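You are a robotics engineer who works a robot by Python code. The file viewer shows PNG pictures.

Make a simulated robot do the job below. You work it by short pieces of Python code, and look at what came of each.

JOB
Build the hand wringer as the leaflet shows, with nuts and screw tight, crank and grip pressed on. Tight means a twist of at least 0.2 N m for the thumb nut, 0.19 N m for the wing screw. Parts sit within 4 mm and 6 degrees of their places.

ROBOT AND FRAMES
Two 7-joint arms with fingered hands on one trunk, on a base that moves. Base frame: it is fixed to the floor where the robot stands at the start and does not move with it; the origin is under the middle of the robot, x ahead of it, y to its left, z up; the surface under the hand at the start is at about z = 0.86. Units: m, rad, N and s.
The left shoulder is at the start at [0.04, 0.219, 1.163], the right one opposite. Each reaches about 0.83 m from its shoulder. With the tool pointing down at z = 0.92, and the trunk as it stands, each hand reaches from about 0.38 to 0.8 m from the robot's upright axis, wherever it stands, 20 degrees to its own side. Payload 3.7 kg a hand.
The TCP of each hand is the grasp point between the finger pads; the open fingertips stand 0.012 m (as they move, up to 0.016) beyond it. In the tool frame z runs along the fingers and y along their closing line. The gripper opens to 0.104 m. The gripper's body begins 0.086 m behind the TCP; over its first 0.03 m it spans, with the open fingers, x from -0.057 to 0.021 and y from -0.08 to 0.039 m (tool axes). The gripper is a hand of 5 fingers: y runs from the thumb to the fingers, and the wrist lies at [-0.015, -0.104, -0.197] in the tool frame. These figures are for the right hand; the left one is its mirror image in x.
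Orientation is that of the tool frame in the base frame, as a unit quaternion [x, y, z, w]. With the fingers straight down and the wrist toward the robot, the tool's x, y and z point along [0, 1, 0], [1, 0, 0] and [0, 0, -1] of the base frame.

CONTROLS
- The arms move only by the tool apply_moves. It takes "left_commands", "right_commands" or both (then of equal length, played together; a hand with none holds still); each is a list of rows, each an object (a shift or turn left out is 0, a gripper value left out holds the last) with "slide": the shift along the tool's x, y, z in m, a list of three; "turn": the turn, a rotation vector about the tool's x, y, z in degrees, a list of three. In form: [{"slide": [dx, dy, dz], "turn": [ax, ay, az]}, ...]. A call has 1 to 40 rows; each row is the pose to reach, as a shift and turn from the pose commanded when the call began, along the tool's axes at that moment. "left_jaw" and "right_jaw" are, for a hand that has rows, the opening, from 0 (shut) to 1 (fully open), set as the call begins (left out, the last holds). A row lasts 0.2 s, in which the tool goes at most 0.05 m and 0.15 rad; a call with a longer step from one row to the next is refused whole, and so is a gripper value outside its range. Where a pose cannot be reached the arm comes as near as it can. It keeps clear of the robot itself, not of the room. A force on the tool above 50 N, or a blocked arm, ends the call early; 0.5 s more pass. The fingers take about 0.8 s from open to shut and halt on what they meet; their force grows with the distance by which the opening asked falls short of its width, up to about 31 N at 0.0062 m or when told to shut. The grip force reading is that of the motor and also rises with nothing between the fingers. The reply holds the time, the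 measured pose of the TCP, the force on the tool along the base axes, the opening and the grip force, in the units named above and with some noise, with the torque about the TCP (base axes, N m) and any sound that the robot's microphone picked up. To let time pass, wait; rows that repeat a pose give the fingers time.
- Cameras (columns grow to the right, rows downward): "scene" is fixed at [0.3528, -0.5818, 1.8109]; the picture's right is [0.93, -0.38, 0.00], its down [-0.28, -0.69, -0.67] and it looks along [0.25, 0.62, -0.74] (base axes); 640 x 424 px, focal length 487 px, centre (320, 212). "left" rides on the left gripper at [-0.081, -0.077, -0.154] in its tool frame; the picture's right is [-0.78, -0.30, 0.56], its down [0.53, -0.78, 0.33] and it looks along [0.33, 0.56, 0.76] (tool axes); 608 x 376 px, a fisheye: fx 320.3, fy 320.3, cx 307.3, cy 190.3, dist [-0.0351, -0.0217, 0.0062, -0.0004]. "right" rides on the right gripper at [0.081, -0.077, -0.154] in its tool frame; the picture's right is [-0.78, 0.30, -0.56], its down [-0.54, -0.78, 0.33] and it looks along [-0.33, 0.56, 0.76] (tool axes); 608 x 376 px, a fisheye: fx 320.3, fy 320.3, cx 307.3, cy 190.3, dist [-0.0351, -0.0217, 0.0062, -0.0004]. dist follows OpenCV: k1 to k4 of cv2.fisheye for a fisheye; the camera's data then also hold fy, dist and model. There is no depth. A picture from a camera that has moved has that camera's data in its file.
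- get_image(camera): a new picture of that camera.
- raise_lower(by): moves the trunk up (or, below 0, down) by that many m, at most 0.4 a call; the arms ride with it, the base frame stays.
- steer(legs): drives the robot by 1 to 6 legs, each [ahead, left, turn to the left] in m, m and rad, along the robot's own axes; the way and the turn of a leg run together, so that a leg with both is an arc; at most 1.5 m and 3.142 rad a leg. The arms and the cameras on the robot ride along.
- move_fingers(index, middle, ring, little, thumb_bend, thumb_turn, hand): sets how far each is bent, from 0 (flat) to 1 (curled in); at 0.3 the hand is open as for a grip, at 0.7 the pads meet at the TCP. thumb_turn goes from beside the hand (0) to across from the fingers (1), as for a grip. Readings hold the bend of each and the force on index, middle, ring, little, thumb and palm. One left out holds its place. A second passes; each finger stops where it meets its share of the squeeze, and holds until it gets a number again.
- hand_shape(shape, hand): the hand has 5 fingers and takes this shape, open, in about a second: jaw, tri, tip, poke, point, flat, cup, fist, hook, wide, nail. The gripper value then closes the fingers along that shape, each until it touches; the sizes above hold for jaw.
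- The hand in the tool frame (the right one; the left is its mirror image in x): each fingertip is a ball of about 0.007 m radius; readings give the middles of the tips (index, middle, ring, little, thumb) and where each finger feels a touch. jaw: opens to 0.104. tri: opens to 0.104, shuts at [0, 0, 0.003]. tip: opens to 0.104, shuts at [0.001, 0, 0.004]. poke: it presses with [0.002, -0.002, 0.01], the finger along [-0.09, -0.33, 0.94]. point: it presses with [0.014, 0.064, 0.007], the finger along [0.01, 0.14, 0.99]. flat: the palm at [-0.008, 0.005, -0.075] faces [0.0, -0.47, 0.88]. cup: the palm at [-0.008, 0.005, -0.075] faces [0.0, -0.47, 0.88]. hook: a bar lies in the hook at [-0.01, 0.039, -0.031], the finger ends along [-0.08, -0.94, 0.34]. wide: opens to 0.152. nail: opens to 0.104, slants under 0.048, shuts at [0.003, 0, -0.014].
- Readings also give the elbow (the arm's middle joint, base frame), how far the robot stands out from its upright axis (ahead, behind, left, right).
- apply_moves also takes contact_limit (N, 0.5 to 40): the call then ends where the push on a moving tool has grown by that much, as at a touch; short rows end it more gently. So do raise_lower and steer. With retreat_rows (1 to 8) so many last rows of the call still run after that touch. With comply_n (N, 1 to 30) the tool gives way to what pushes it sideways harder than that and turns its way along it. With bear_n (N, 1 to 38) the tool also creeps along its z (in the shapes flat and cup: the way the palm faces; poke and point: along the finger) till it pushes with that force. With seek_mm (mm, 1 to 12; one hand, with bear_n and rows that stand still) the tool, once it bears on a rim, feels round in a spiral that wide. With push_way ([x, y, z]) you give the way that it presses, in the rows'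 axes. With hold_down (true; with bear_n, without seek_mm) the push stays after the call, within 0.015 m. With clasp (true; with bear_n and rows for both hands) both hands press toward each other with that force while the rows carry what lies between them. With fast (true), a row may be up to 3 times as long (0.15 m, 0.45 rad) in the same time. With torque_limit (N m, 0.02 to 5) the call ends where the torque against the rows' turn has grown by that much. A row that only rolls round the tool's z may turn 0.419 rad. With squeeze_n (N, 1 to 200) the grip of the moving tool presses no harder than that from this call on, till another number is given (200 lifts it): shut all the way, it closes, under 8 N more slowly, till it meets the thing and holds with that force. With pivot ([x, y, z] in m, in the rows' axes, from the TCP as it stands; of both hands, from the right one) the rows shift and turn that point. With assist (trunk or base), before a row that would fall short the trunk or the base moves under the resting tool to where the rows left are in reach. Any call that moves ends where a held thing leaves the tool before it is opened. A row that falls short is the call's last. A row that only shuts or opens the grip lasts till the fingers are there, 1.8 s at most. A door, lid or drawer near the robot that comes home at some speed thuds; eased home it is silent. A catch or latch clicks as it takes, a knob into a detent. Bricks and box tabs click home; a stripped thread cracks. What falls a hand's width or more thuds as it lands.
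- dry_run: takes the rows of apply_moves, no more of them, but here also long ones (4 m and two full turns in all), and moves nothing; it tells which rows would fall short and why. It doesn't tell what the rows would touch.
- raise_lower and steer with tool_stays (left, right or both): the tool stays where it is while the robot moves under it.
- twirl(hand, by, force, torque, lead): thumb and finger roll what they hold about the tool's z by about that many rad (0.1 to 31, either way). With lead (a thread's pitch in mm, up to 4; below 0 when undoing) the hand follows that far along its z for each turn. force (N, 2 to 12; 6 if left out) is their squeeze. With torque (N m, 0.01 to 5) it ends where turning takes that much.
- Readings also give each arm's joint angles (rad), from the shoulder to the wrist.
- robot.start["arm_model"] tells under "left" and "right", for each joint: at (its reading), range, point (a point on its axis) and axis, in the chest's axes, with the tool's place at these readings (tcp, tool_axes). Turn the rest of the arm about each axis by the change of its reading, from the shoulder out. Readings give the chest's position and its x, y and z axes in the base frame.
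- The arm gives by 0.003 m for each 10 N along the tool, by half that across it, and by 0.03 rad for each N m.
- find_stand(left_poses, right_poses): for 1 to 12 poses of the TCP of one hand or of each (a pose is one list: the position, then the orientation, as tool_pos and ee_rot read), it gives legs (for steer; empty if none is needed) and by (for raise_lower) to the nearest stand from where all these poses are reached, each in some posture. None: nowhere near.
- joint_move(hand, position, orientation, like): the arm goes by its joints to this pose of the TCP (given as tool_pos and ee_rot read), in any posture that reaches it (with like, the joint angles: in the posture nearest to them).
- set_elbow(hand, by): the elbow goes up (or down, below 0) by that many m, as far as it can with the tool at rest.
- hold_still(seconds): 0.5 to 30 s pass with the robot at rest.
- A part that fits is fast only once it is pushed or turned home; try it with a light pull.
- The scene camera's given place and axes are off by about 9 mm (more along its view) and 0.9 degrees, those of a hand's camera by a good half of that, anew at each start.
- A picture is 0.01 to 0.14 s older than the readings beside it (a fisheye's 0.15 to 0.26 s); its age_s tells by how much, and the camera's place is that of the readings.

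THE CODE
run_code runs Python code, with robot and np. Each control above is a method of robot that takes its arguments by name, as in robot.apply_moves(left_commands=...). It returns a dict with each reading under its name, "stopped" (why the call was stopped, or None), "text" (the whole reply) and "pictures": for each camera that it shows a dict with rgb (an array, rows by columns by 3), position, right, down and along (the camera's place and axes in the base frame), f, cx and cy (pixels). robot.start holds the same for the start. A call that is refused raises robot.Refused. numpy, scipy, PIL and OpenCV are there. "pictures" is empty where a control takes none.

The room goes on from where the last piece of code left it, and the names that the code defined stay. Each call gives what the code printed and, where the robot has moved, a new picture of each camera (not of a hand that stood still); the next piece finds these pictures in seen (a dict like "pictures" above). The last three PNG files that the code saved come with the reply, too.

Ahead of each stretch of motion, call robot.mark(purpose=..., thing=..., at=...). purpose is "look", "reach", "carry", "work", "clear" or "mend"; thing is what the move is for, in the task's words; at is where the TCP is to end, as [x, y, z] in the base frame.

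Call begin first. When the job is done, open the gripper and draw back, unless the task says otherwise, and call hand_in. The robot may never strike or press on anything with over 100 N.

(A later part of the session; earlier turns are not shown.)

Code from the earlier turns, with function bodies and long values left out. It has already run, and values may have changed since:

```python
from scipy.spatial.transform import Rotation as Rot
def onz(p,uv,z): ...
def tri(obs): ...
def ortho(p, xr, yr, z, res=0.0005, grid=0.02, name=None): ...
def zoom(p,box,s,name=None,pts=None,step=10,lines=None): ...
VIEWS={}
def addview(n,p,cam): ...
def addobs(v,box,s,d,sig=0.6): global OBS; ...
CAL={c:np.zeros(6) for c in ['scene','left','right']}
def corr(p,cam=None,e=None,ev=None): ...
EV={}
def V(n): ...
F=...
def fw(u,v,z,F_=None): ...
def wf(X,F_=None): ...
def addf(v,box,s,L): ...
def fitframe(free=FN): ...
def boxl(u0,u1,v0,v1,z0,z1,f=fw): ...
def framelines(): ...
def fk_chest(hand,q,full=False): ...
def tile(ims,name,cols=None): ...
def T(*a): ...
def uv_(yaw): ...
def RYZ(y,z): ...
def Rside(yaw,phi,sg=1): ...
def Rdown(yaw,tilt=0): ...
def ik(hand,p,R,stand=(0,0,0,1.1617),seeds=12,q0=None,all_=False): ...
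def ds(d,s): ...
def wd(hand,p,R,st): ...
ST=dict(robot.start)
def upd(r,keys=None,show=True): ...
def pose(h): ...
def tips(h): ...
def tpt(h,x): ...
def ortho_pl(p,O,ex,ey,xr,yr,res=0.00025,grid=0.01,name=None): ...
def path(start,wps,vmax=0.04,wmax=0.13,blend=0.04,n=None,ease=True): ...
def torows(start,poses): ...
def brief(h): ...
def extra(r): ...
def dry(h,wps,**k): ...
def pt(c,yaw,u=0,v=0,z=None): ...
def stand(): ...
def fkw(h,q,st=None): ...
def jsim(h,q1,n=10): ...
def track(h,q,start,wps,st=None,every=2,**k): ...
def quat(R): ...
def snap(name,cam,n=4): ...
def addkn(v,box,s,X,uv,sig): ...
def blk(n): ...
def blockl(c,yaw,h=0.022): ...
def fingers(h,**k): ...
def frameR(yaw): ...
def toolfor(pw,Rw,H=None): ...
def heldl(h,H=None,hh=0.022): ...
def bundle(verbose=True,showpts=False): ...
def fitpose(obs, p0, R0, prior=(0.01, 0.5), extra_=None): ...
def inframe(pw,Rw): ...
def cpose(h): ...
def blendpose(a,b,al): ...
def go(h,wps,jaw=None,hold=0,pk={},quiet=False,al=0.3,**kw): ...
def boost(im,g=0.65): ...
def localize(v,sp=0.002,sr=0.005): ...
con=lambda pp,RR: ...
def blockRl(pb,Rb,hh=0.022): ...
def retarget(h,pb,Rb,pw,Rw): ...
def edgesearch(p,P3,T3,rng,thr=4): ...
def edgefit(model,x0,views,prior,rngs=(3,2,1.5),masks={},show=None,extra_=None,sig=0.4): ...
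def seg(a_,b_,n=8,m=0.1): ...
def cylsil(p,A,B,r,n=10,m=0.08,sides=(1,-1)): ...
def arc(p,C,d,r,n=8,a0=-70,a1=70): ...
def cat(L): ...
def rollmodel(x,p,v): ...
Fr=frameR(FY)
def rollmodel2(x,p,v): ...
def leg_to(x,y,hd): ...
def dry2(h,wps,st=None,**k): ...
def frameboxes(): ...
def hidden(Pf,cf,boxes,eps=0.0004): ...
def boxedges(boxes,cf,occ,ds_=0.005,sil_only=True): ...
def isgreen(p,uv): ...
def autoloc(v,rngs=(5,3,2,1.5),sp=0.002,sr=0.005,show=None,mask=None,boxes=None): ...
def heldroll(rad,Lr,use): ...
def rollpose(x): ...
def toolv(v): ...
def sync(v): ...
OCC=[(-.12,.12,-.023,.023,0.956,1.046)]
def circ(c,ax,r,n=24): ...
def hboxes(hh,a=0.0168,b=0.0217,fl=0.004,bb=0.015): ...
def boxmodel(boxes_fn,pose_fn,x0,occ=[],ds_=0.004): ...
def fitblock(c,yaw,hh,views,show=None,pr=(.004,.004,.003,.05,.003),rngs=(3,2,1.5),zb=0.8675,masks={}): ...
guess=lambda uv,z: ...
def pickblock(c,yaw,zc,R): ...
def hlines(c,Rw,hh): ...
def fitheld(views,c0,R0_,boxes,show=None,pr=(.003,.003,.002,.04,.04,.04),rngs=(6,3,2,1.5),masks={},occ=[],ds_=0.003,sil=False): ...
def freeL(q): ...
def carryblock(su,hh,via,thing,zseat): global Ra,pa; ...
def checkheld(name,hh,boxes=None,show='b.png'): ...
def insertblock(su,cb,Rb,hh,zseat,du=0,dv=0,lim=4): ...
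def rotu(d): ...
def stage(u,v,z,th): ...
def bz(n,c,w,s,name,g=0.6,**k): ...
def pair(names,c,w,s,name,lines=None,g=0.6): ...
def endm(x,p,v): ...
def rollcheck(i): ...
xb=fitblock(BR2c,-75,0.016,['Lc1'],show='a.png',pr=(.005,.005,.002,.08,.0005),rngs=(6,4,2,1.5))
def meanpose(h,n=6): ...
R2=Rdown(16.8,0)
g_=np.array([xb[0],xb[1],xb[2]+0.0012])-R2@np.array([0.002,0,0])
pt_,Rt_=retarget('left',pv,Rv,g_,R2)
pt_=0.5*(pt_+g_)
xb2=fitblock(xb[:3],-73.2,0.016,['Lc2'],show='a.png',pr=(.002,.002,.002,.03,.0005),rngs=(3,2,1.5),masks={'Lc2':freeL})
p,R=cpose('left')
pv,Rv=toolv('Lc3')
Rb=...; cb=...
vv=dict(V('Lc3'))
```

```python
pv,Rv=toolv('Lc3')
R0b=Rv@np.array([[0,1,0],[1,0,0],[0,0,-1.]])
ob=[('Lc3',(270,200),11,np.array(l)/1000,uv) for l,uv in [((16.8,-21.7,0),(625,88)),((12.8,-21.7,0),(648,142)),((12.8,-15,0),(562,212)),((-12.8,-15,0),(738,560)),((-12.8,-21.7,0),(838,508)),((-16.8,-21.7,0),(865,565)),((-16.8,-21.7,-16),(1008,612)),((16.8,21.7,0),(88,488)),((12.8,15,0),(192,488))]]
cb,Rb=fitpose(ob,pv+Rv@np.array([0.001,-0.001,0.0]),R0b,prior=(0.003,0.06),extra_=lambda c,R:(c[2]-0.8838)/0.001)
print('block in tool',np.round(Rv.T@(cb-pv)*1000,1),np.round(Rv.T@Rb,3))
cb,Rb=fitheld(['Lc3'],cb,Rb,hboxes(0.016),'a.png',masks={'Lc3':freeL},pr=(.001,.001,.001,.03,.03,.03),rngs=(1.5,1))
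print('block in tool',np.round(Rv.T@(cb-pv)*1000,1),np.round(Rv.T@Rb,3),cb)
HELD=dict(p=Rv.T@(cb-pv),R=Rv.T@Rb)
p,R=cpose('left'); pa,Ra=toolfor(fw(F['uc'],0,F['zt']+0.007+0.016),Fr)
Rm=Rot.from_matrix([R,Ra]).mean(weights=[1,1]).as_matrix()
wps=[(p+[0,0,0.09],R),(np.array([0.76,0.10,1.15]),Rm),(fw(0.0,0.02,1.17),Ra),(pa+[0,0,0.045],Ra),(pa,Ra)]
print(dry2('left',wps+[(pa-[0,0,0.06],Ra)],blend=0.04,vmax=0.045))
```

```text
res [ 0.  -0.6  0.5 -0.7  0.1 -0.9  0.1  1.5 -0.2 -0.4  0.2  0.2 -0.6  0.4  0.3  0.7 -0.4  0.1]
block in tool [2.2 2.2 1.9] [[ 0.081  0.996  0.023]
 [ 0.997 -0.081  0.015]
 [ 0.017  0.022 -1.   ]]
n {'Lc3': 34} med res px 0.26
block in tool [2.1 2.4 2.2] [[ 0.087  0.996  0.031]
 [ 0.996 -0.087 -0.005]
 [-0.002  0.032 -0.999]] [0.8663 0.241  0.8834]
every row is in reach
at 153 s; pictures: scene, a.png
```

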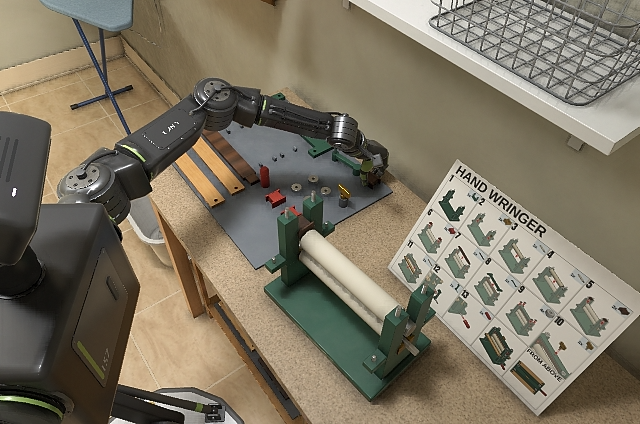

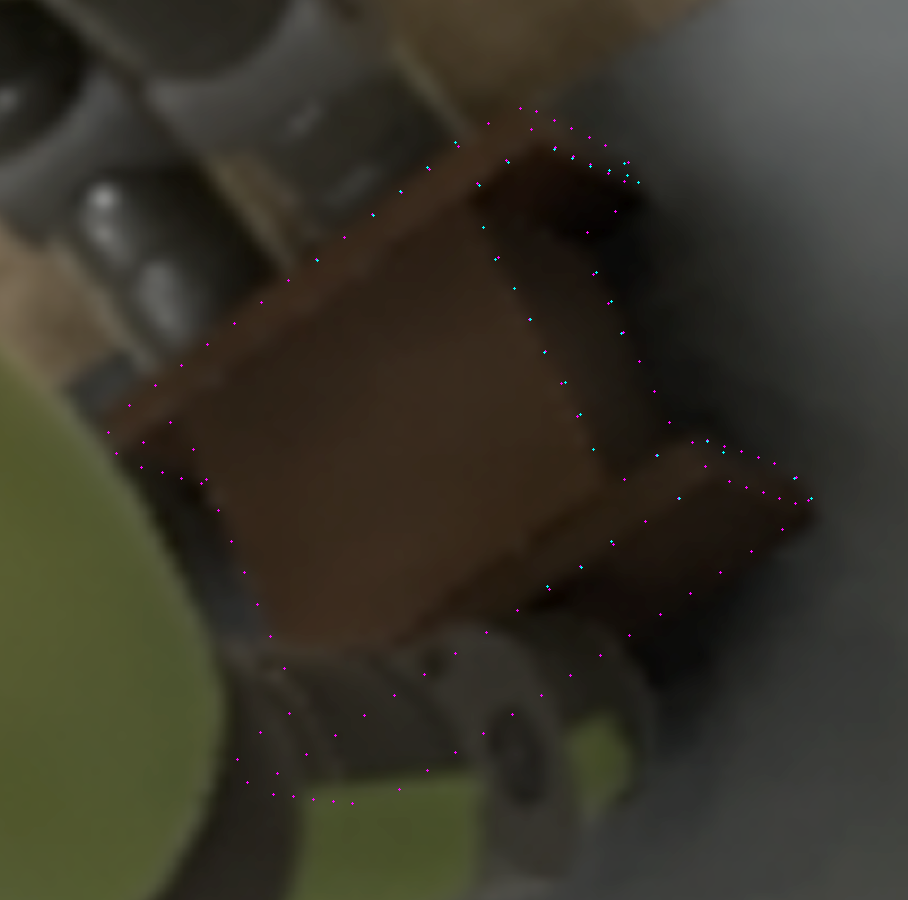

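```python
ims=[]
for n in ['L21','Lc3']:
    vv=dict(V(n)); vv['rgb']=np.clip(boost(vv['rgb'],0.6).astype(float)*(1.9 if n=='Lc3' else 1.3)-30,0,255).astype(np.uint8)
    ims.append(zoom(vv,(265,195,365,295),7,step=10))
    pv,Rv=toolv(n); print(n,np.round((VIEWS[n]['tips']['left']-VIEWS[n]['tool']['left'][0])@VIEWS[n]['tool']['left'][1]*1000,1)[[0,1,4]].tolist(), np.round(Rv.T@(V(n)['position']-pv)*1000,1))
tile(ims,'a.png')
print(CAL)
```

```text
L21 [[-7.2, 21.9, 5.6], [11.8, 20.9, 4.8], [-2.4, -20.6, 5.1]] [ -82.1  -78.9 -160.9]
Lc3 [[-6.2, 20.6, 4.1], [12.2, 19.3, 3.7], [-2.2, -23.1, 4.9]] [ -82.1  -78.9 -160.8]
{'scene': array([-0.0063, -0.0033,  0.0265, -0.0079,  0.0257, -0.0031]), 'left': array([-0.0018, -0.0015, -0.0069, -0.0009, -0.0042,  0.0001]), 'right': array([-0.0012,  0.0046, -0.0007, -0.0009,  0.0035,  0.0027])}
at 153 s; pictures: a.png
```

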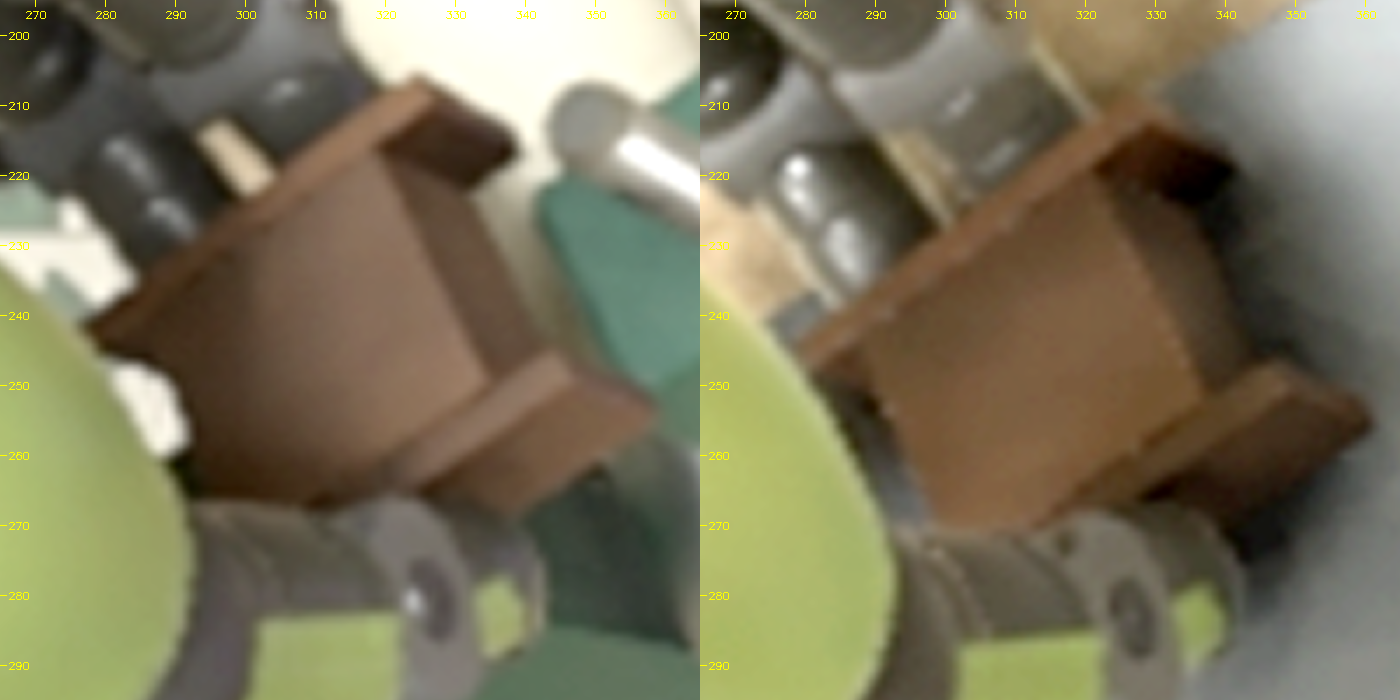

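```python
pv,Rv=toolv('Lc3')
def fitheld_y(name,y0,hh,p0,R0h,show=None):
    pv,Rv=toolv(name); cam=V(name)['position']; c=pv+Rv@p0
    for it in range(2):
        c,Rb=fitheld([name],c,Rv@R0h,hboxes(hh),show,masks={name:freeL},pr=(.0008,.0008,.0008,.02,.02,.02),rngs=(2,1.5))
        d=Rv.T@(c-cam); l=Rv.T@(c-pv); l2=l+d*(y0-l[1])/d[1]; c=pv+Rv@l2; R0h=Rv.T@Rb
    print('in tool',np.round(l*1000,1),'->',np.round(l2*1000,1)); return dict(p=l2,R=R0h)
HELD=fitheld_y('Lc3',-0.0008,0.016,HELD['p'],HELD['R']); print(HELD)
p,R=cpose('left'); pa,Ra=toolfor(fw(F['uc'],0.001,F['zt']+0.008+0.016),Fr)
Rm=Rot.from_matrix([R,Ra]).mean(weights=[1,1]).as_matrix()
wps=[(p+[0,0,0.09],R),(np.array([0.76,0.10,1.15]),Rm),(fw(0.0,0.02,1.17),Ra),(pa+[0,0,0.045],Ra),(pa,Ra)]
d=dry2('left',wps+[(pa-[0,0,0.06],Ra)],blend=0.04,vmax=0.045); print(d)
if 'every' in d:
    robot.mark(purpose='carry',thing='second brown block into right slot',at=[float(t) for t in toolfor(fw(F['uc'],0,1.053),Fr)[0]])
    r=go('left',wps,pk=dict(blend=0.04,vmax=0.045),hold=1)
```

```text
n {'Lc3': 32} med res px 0.24
n {'Lc3': 33} med res px 0.31
in tool [-0.5 -0.5 -4.2] -> [-0.8 -0.8 -4.7]
{'p': array([-0.0008, -0.0008, -0.0047]), 'R': array([[ 0.0895,  0.9959,  0.0106],
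       [ 0.995 , -0.0899,  0.0424],
       [ 0.0432,  0.0068, -0.999 ]])}
every row is in reach
  >> left_touch: [[-0.0063, 0.0148, 0.0044], [0.0112, 0.013, 0.0025], -, -, [-0.001, -0.0192, 0.0051]] | left joints allow a turn about the tool's z of: [0.873, -2.443]
left t 157.6 p [0.6749, -0.2353, 1.1153] F [0.6, -1.1, 0.0] M [0.0, -0.02, -0.01] w 0.0278 ff [8.5, 7.7, 0.0, 0.0, 16.3, 0.0] q [1.936, 0.438, -1.702, 1.272, 1.97, -1.012, -0.159]
  err mm [2.1 2.  1.2] deg [0.14 0.12 0.41]
at 158 s; pictures: scene, left
```

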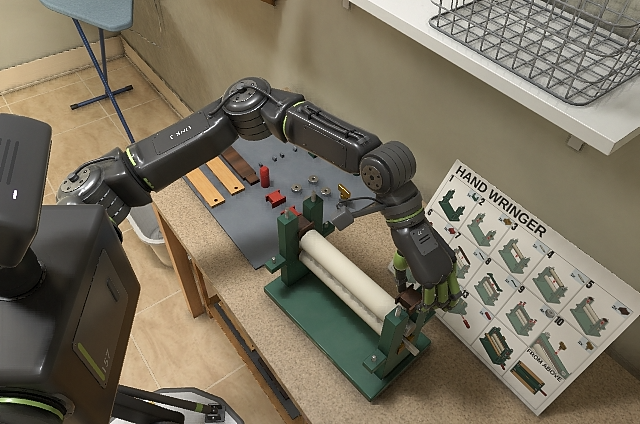

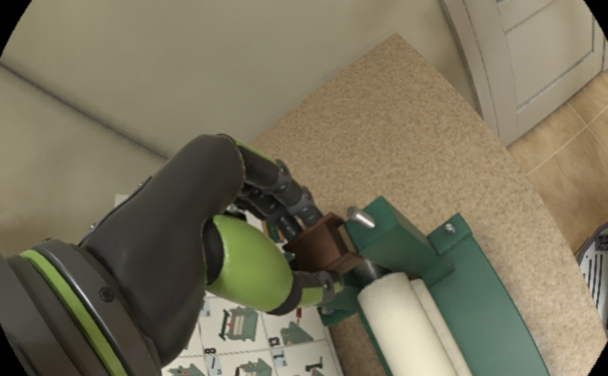

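```python
def look3(i,mask=lambda q:(q[:,0]>300)):
    L_,R_,S_='L'+i,'R'+i,'S'+i
    snap(L_,'left'); autoloc(L_,mask=mask)
    snap(R_,'right',6); EV[R_]=EV['Rb11'].copy(); autoloc(R_)
    snap(S_,'scene',6); EV[S_]=EV['S14'].copy(); autoloc(S_,sp=0.004,sr=0.004,rngs=(1.5,1))
    return L_,R_,S_
look3('c4')
pv,Rv=toolv('Lc4'); cb,Rb=pv+Rv@HELD['p'],Rv@HELD['R']; inframe(cb,Rb)
cb,Rb=fitheld(['Lc4'],cb,Rb,hboxes(0.016),None,masks={'Lc4':freeL},pr=(.0008,.0008,.0008,.02,.02,.02),rngs=(3,2,1.5)); inframe(cb,Rb); print(np.round(Rv.T@(cb-pv)*1000,1))
Ls=hlines(cb,Rb,0.016)+framelines()
bz('Lc4',cb-[0,0,0.01],55,9,'a.png',lines=Ls); bz('Rc4',cb-[0,0,0.01],28,17,'b.png',lines=Ls); bz('Sc4',cb-[0,0,0.01],28,17,'c.png',lines=Ls)
```

```text
Lc4 n 51 EV mm [-0.6  0.8 -3.1] deg [ 0.02  0.06 -0.25] med px 0.18
Rc4 n 119 EV mm [-2.3  1.2  0.1] deg [ 0.05 -0.05 -0.05] med px 0.13
Sc4 n 129 EV mm [ 2.2 -1.3 -3.9] deg [0.13 0.01 0.14] med px 0.26
  in frame mm [ 137.9    1.5 1115.8] rot u,v,z deg [-0.2  0.3  0.2]
n {'Lc4': 31} med res px 0.2
  in frame mm [ 138.3    1.1 1115.2] rot u,v,z deg [-0.5  4.1  2. ]
[-1.2 -0.4 -4.1]
at 158 s; pictures: a.png, b.png, c.png
```

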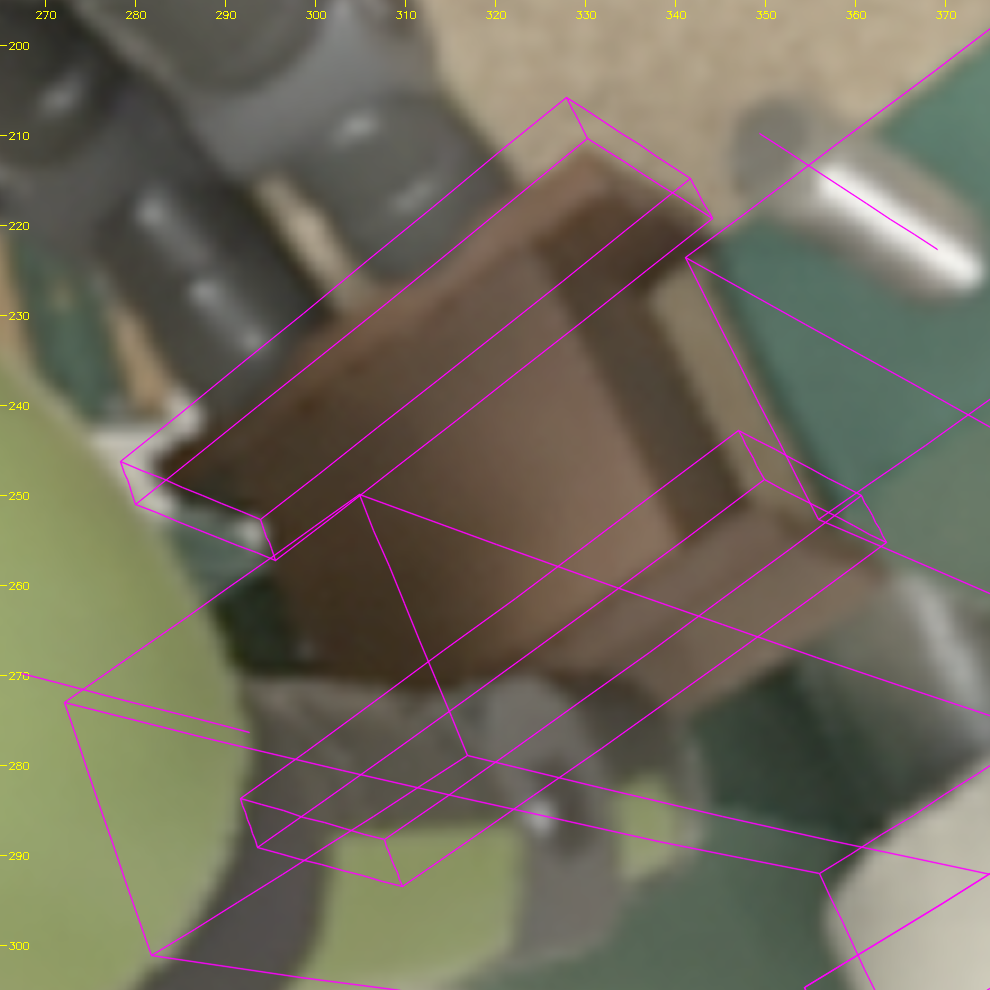

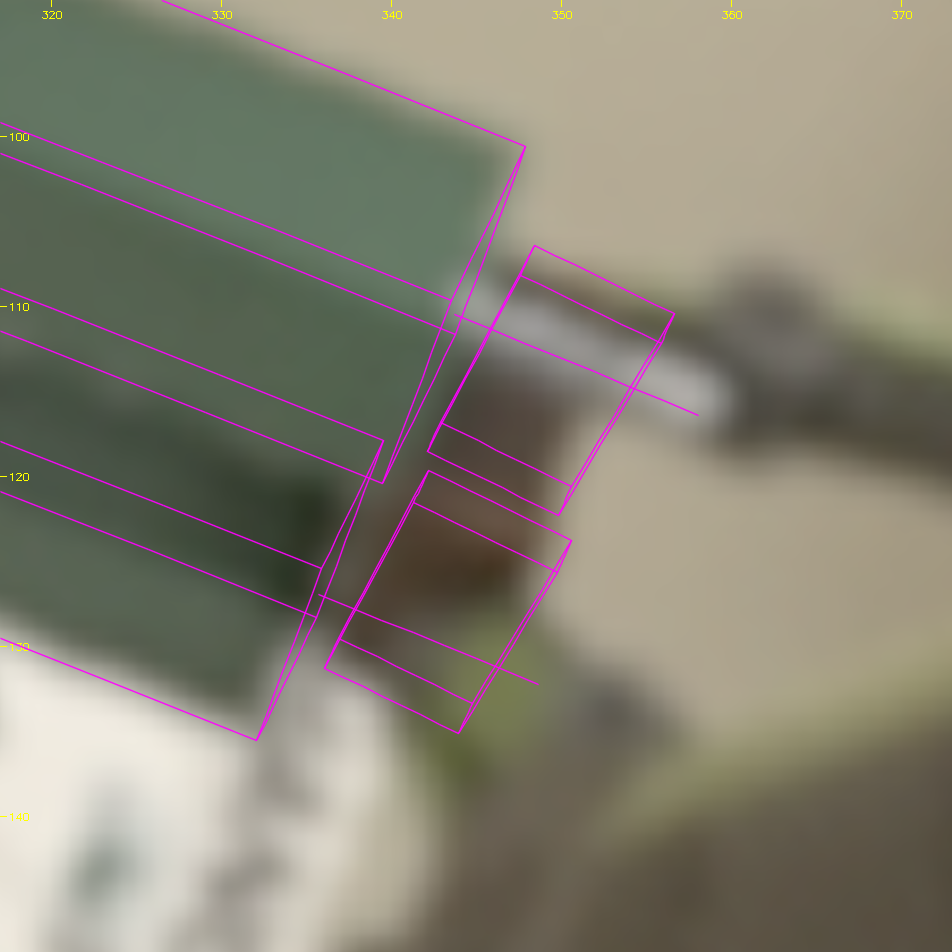

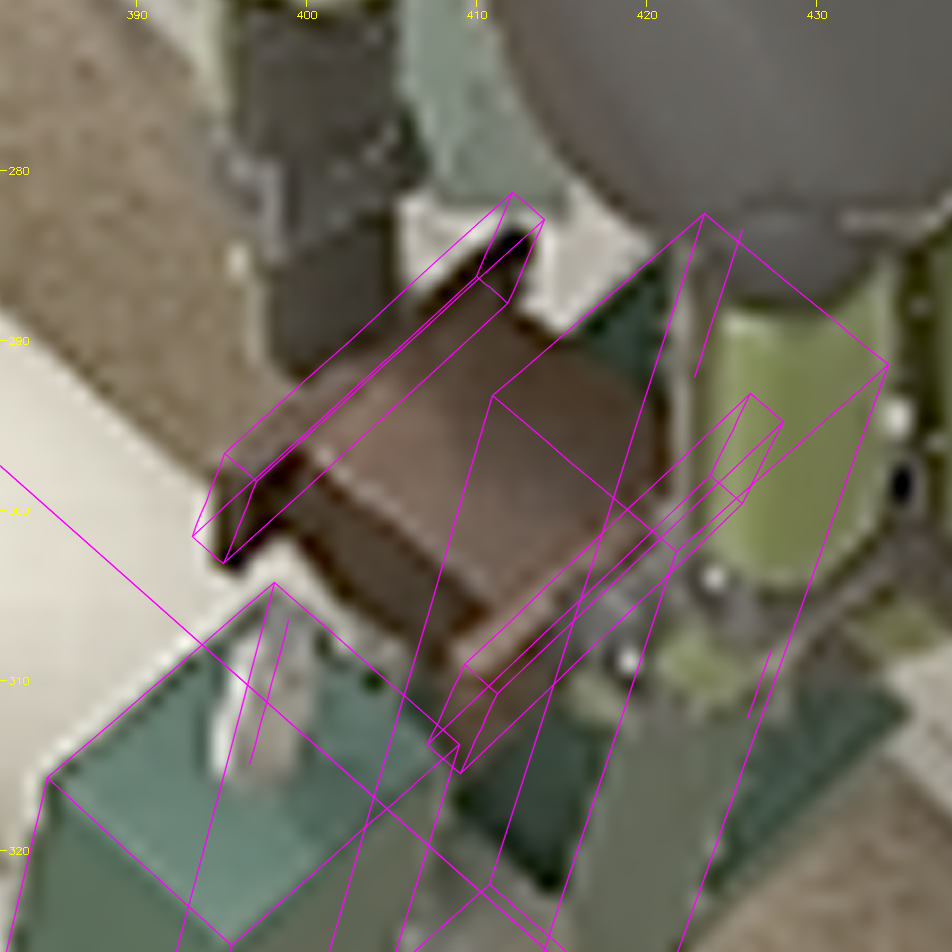

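```python
ob=[('Lc4',(265,195),9,np.array(l)/1000,uv) for l,uv in [((16.8,-21.7,0),(588,148)),((12.8,-21.7,0),(610,195)),((12.8,-15,0),(528,245)),((-12.8,-15,0),(680,550)),((-16.8,-21.7,-16),(888,582)),((16.8,21.7,0),(152,465)),((12.8,-15,-16),(648,298))]]
ob+=[('Sc4',(382,270),17,np.array(l)/1000,uv) for l,uv in [((-16.8,21.7,0),(512,225)),((-12.8,-15,0),(305,455)),((12.8,-15,0),(490,612)),((-12.8,-21.7,-16),(238,572)),((12.8,-21.7,0),(442,658))]]
cb,Rb=fitpose(ob,cb,Rb,prior=(0.004,0.15)); inframe(cb,Rb)
cb,Rb=fitheld(['Lc4','Sc4'],cb,Rb,hboxes(0.016),'a.png',masks={'Lc4':freeL,'Sc4':lambda q:q[:,0]<417},pr=(.001,.001,.001,.03,.03,.03),rngs=(1.5,1)); inframe(cb,Rb); print(np.round(Rv.T@(cb-pv)*1000,1))
Ls=hlines(cb,Rb,0.016)+framelines()
bz('Rc4',cb-[0,0,0.01],28,17,'b.png',lines=Ls)
r=upd(robot.get_image(camera='left')); print(ST['left_fingertips'],ST['left_finger forces'])
```

```text
res [-0.2 -0.8 -0.2 -1.   0.8 -0.2 -0.2  1.1  1.2  0.8 -1.6  1.2  0.8 -0.6  1.6 -0.5 -0.7 -1.1  1.1  0.9 -1.   0.7  1.1  0.1]
  in frame mm [ 137.5    3.2 1110. ] rot u,v,z deg [-2.  -2.2 -1.6]
n {'Lc4': 46, 'Sc4': 64} med res px 0.19
  in frame mm [ 137.     2.9 1110.3] rot u,v,z deg [-1.3 -2.9 -0.4]
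[ 0.4 -2.   0.7]
[[-0.0057, 0.0196, 0.0032], [0.011, 0.0182, 0.0024], [0.0264, 0.044, 0.0004], [0.0419, 0.0402, -0.0114], [-0.001, -0.0242, 0.0047]] [8.5, 7.7, 0.0, 0.0, 16.3, 0.0]
at 158 s; pictures: a.png, b.png
```

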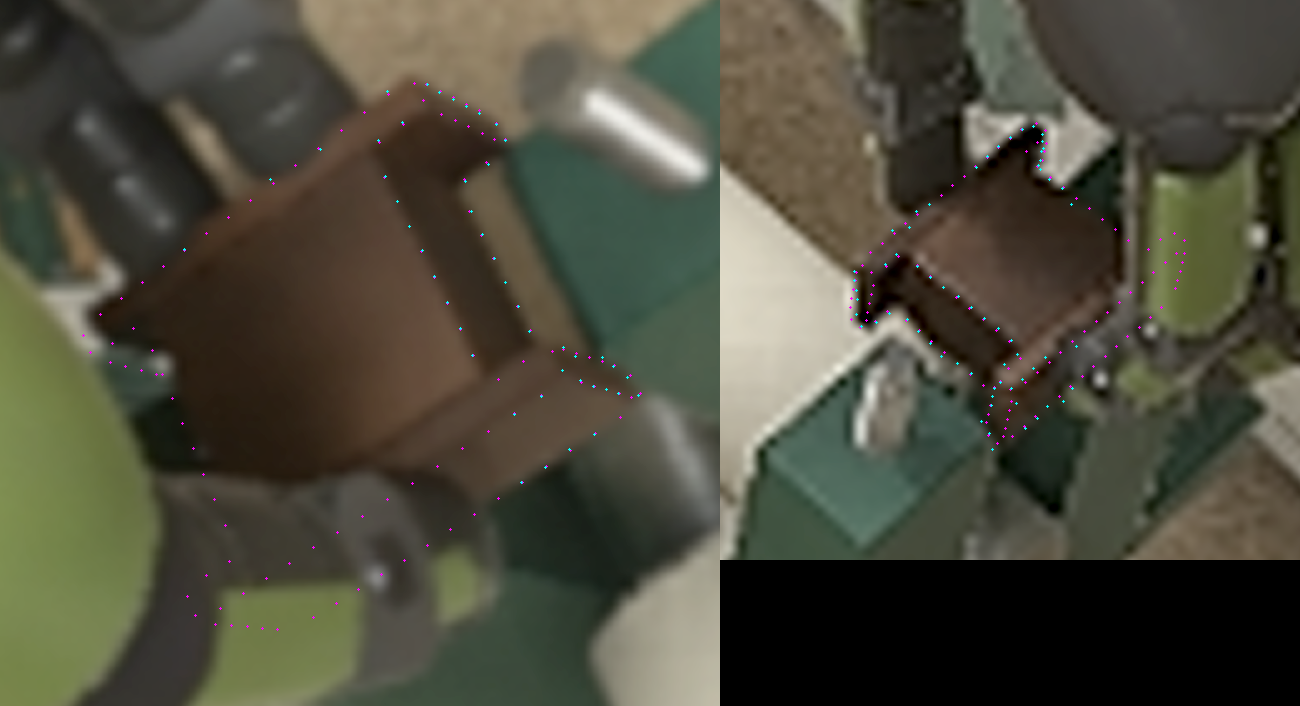

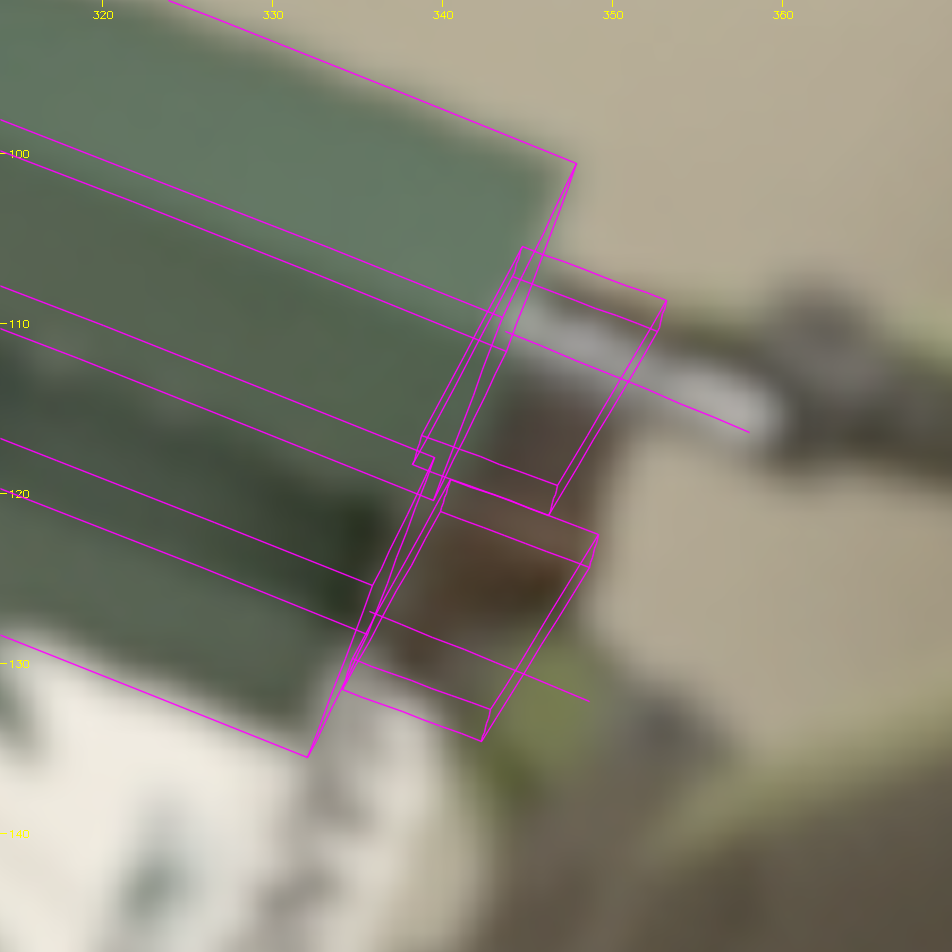

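```python
HELD=dict(p=Rv.T@(cb-pv),R=Rv.T@Rb)
p,R=cpose('left')
D=Rot.from_rotvec(Fr@np.radians([0.7,1.5,0.3])).as_matrix()
r=go('left',[(p+0.003*Fr[:,0]-0.0017*Fr[:,1]+[0,0,0.001],D@R)],hold=1,al=0)
look3('c5')
def fit3(i,hh,views='LSR',show='a.png',sm=lambda q:q[:,0]<418,rngs=(2,1.5,1)):
    global cb,Rb,pv,Rv
    pv,Rv=toolv('L'+i); cb,Rb=pv+Rv@HELD['p'],Rv@HELD['R']; inframe(cb,Rb)
    c_=wf(cb); occ_=[(b_[0]-c_[0],b_[1]-c_[0],b_[2]-c_[1],b_[3]-c_[1],b_[4]-c_[2],b_[5]-c_[2]) for b_ in frameboxes()+OCC]
    cb,Rb=fitheld([v+i for v in views],cb,Rb,hboxes(hh),show,masks={'L'+i:freeL,'S'+i:sm},pr=(.001,.001,.001,.02,.02,.02),rngs=rngs,occ=occ_); inframe(cb,Rb); print(np.round(Rv.T@(cb-pv)*1000,1))
fit3('c5',0.016,'LS')
Ls=hlines(cb,Rb,0.016)+framelines()
bz('Rc5',cb-[0,0,0.01],22,15,'b.png',lines=Ls)
ims=[]
for n in ['Lc5','Sc5']:
    vv=dict(V(n)); vv['rgb']=boost(vv['rgb'],0.6)
    ims.append(ortho_pl(vv,fw(F['uc'],0,F['zt']),Fr[:,0],-Fr[:,1],(-0.035,0.035),(-0.04,0.055),0.00012,0.01))
tile(ims,'c.png')
```

```text
>> left_touch: [[-0.0061, 0.0142, 0.0037], [0.0113, 0.015, 0.0033], -, -, [-0.0008, -0.0189, 0.0048]] | left joints allow a turn about the tool's z of: [0.873, -2.443]
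left t 158.5 p [0.6726, -0.2401, 1.1155] F [0.0, 0.5, -0.5] M [0.0, 0.03, -0.03] w 0.0278 ff [8.2, 7.8, 0.1, 0.1, 16.6, 0.0] q [1.944, 0.412, -1.707, 1.253, 1.965, -1.033, -0.154]
  err mm [-0.2 -0.   0. ] deg [-0.01 -0.02  0.01]
Lc5 n 50 EV mm [-1.  -0.1 -3.6] deg [-0.11  0.01 -0.21] med px 0.19
Rc5 n 113 EV mm [-2.4  0.7 -0.1] deg [ 0.08 -0.04 -0.04] med px 0.13
Sc5 n 132 EV mm [ 2.9 -1.  -3.9] deg [0.11 0.03 0.17] med px 0.3
  in frame mm [ 140.3    0.4 1111. ] rot u,v,z deg [-0.6 -1.7 -0.3]
n {'Lc5': 46, 'Sc5': 69} med res px 0.23
  in frame mm [ 139.9    0.3 1112. ] rot u,v,z deg [-0.3 -1.9 -0.5]
[ 0.3 -2.3 -0.3]
at 158 s; pictures: scene, left, a.png, b.png, c.png
```

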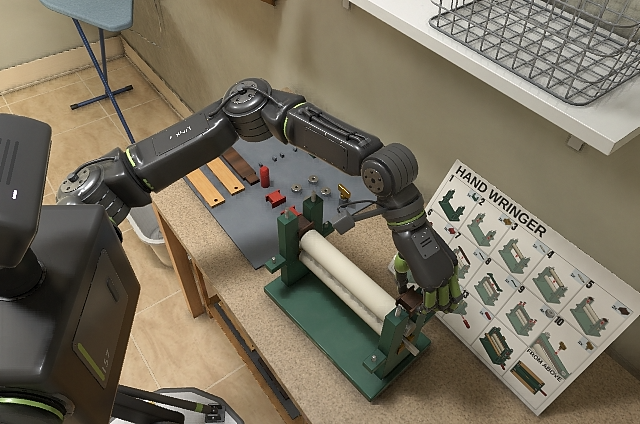

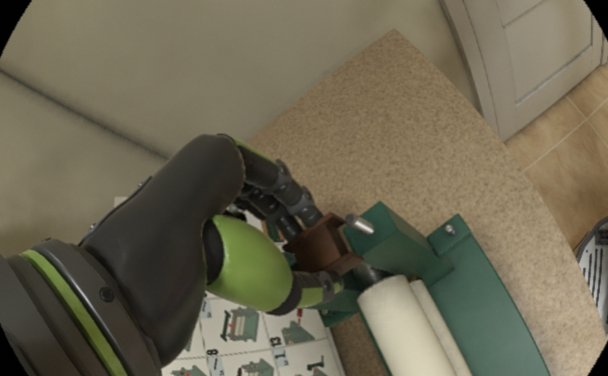

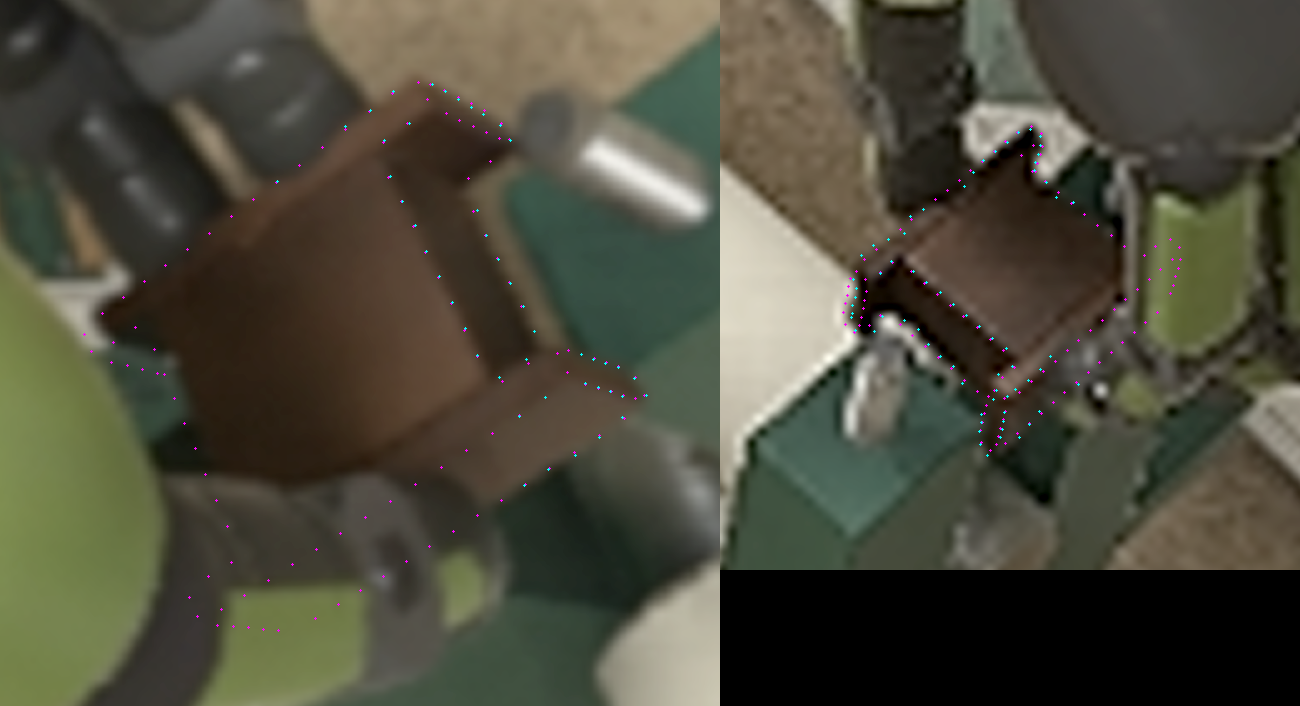

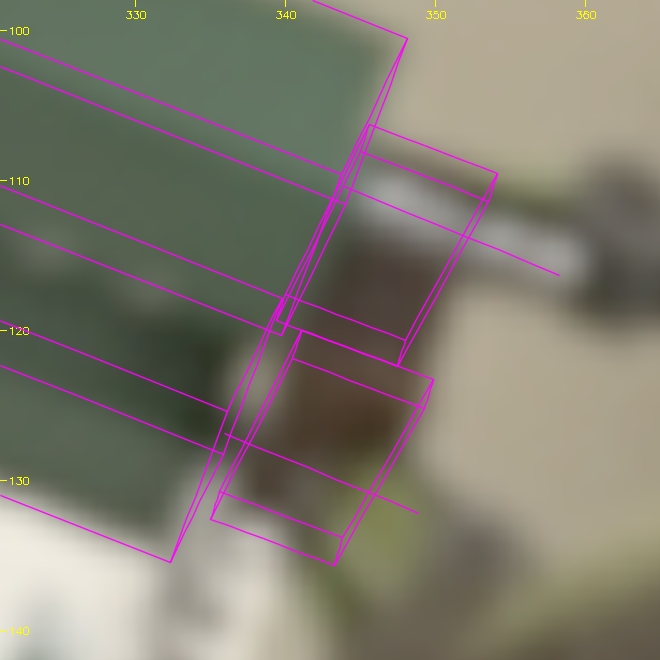

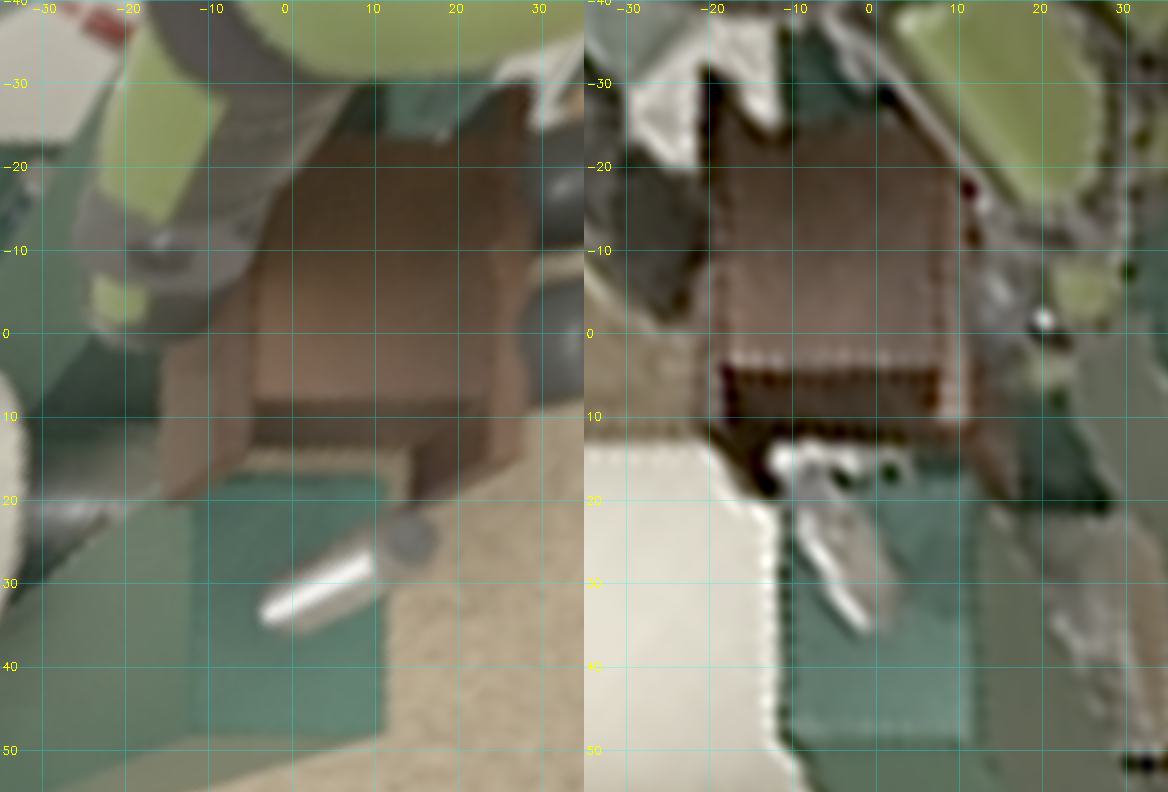

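```python
def enter(hh,zseat,du=0,dv=0,lim0=1.6,lim=3.5,du2=0):
    p,R=cpose('left'); z0=ST['left_tool_pos'][2]; zb=wf(cb)[2]-hh
    p1=p+du*Fr[:,0]+dv*Fr[:,1]; d1=zb-(F['zt']-0.005)
    r=go('left',([(p1,R)] if du or dv else [])+[(p1-[0,0,d1],R)],pk=dict(vmax=0.002,blend=0,ease=False),contact_limit=lim0,al=0,quiet=True)
    if not r['stopped']:
        r=go('left',[(p1-[0,0,zb-zseat+0.002]+du2*Fr[:,0],R)],pk=dict(vmax=0.005,blend=0),contact_limit=lim,al=0)
    print('block bottom z',round(zb+ST['left_tool_pos'][2]-z0,4),'F',np.round(Fr.T@np.array(ST['left_contact_force']),1),'tcp',np.round(wf(pose('left')[0])*1000,1)); return r
r=enter(0.016,1.037,du=-0.0003,du2=0.001)
```

```text
STOPPED: stopped in row 3 (left hand): the force on the tool changed by as much as was asked; the commanded pose now lies on the row's line, as far along as the tool got
  >> left_touch: [[-0.0066, 0.0142, 0.0035], [0.0108, 0.0137, 0.003], -, -, [-0.0008, -0.0186, 0.0048]] | left joints allow a turn about the tool's z of: [0.873, -2.443] | stopped in row 3 (left hand): the force on the tool changed by as much as was asked; the commanded pose now lies on the row's line, as far along as the tool got
block bottom z 1.0944 F [-0.9  0.3  1.1] tcp [ 144.     0.7 1113.9]
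at 160 s; pictures: scene
```

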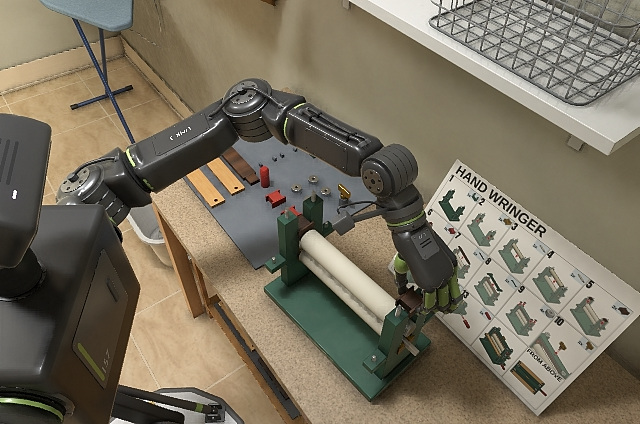

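```python
look3('c6'); fit3('c6',0.016,'LS')
def orth2(i,su=1,name='c.png',z=None,xr=(-0.035,0.035),yr=(-0.04,0.055),res=0.00012,cams='LS'):
    ims=[]
    for n in [c_+i for c_ in cams]:
        vv=dict(V(n)); vv['rgb']=boost(vv['rgb'],0.6)
        ims.append(ortho_pl(vv,fw(su*F['uc'],0,z or F['zt']),Fr[:,0],-Fr[:,1],xr,yr,res,0.01))
    tile(ims,name)
orth2('c6')
r=upd(robot.get_image(camera='left')); brief('left')
```

```text
Lc6 n 46 EV mm [-1.1  0.3 -2.7] deg [ 0.01  0.02 -0.14] med px 0.17
Rc6 n 113 EV mm [-2.1  1.3 -0.1] deg [ 0.1  -0.03 -0.03] med px 0.14
Sc6 n 125 EV mm [ 2.3 -0.6 -3.5] deg [0.08 0.01 0.14] med px 0.28
  in frame mm [ 140.2    0.  1110. ] rot u,v,z deg [-0.5 -1.6 -0.3]
n {'Lc6': 48, 'Sc6': 59} med res px 0.25
  in frame mm [ 139.8   -0.1 1111. ] rot u,v,z deg [ 1.5 -2.1 -0.3]
[ 0.2 -2.4 -0.2]
left t 159.6 p [0.6728, -0.2406, 1.1139] F [0.0, 1.0, 1.1] M [0.06, 0.0, 0.03] w 0.0278 ff [8.2, 8.5, 0.0, 0.1, 16.9, 0.0] q [1.943, 0.414, -1.707, 1.255, 1.962, -1.031, -0.15]
at 160 s; pictures: a.png, c.png
```

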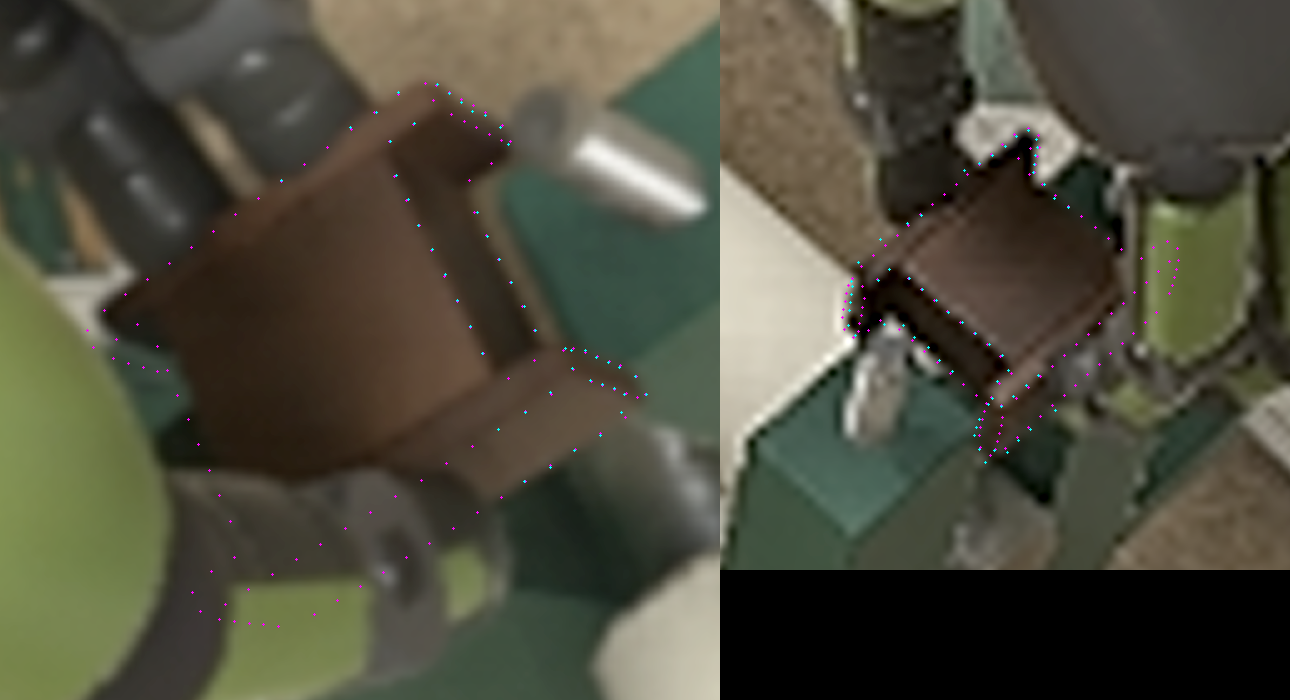

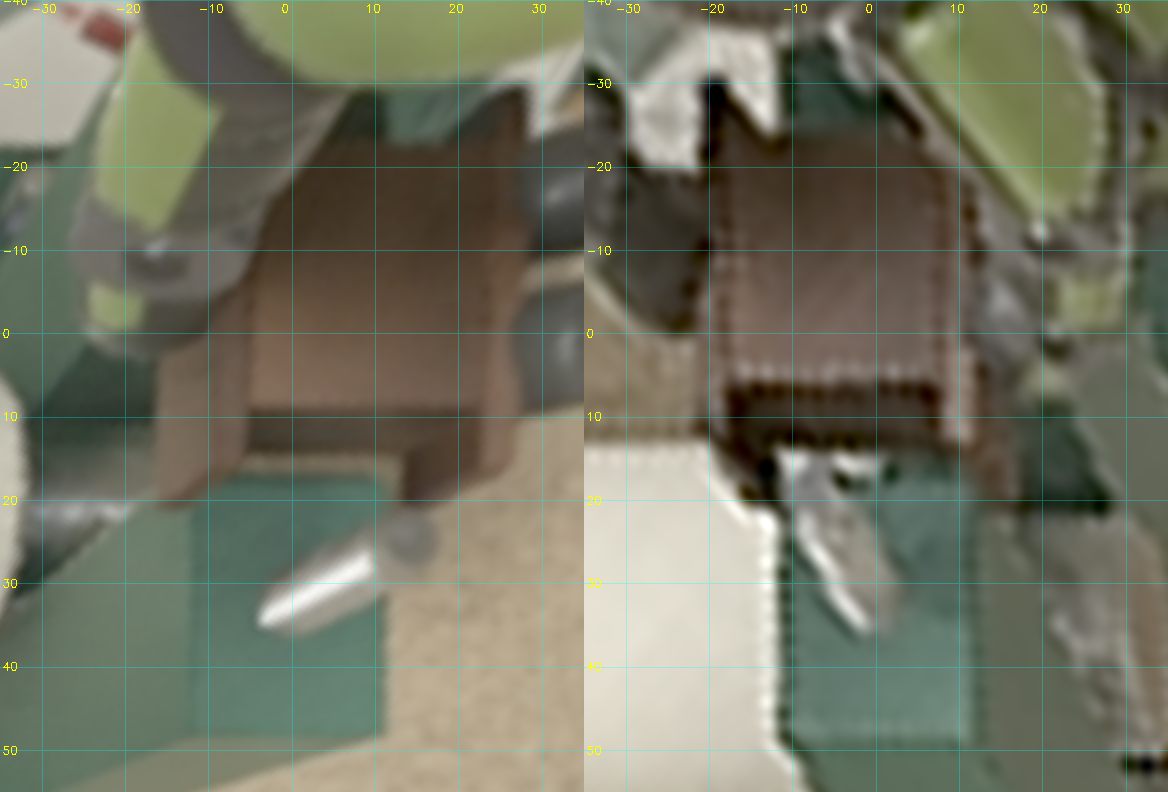

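```python
r=enter(0.016,1.037,du=-0.0009,dv=-0.0008,du2=0.0008,lim0=2.0)
```

```text
STOPPED: stopped in row 4 (left hand): the force on the tool changed by as much as was asked; the commanded pose now lies on the row's line, as far along as the tool got
  >> left_touch: [[-0.0061, 0.0192, 0.0033], [0.0111, 0.0181, 0.0044], -, -, [-0.0001, -0.0155, 0.0042]] | left joints allow a turn about the tool's z of: [0.873, -2.443] | stopped in row 4 (left hand): the force on the tool changed by as much as was asked; the commanded pose now lies on the row's line, as far along as the tool got
block bottom z 1.0925 F [-3.9 -0.8  0. ] tcp [ 140.8    0.2 1111.4]
at 161 s; pictures: scene
```

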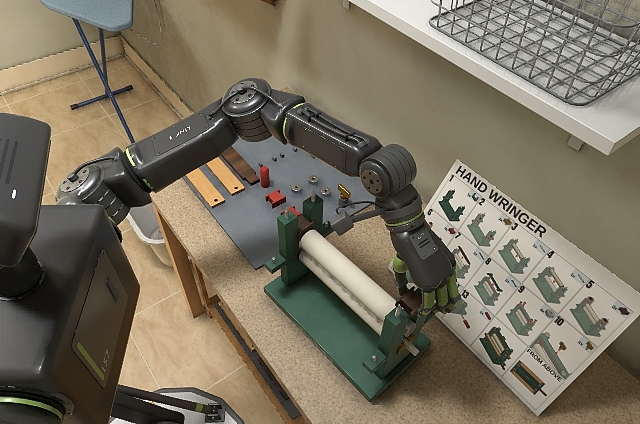

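```python
r=upd(robot.get_image(camera='left')); brief('left'); print(ST['left_fingertips'],ST['left_bend'])
HELD['p']=HELD['p']+[0,0.0035,0]
look3('c7'); fit3('c7',0.016,'LS',rngs=(3,2,1.5,1))
orth2('c7')
```

```text
left t 160.9 p [0.6713, -0.2377, 1.1114] F [-2.0, 3.4, 0.0] M [0.06, 0.01, 0.06] w 0.0285 ff [7.2, 4.4, 0.0, 0.1, 15.7, 0.1] q [1.939, 0.419, -1.709, 1.264, 1.957, -1.031, -0.145]
[[-0.0057, 0.023, 0.0051], [0.0107, 0.0231, 0.0052], [0.0264, 0.044, 0.0004], [0.043, 0.0436, -0.0125], [-0.0004, -0.0204, 0.0041]] [0.57, 0.57, 0.42, 0.43, 0.6, 1.0]
Lc7 n 48 EV mm [-0.8 -0.3 -4.3] deg [-0.06 -0.03 -0.23] med px 0.17
Rc7 n 114 EV mm [-2.9  0.9 -0.5] deg [ 0.13 -0.03 -0.08] med px 0.12
Sc7 n 130 EV mm [ 3.5 -0.6 -3.8] deg [0.08 0.05 0.2 ] med px 0.3
  in frame mm [ 140.9   -0.3 1107.7] rot u,v,z deg [-0.4 -1.5 -0.1]
n {'Lc7': 39, 'Sc7': 50} med res px 0.25
  in frame mm [ 141.2    0.2 1109. ] rot u,v,z deg [-0.7  2.9  0.8]
[ 1.   1.8 -0.5]
at 161 s; pictures: a.png, c.png
```

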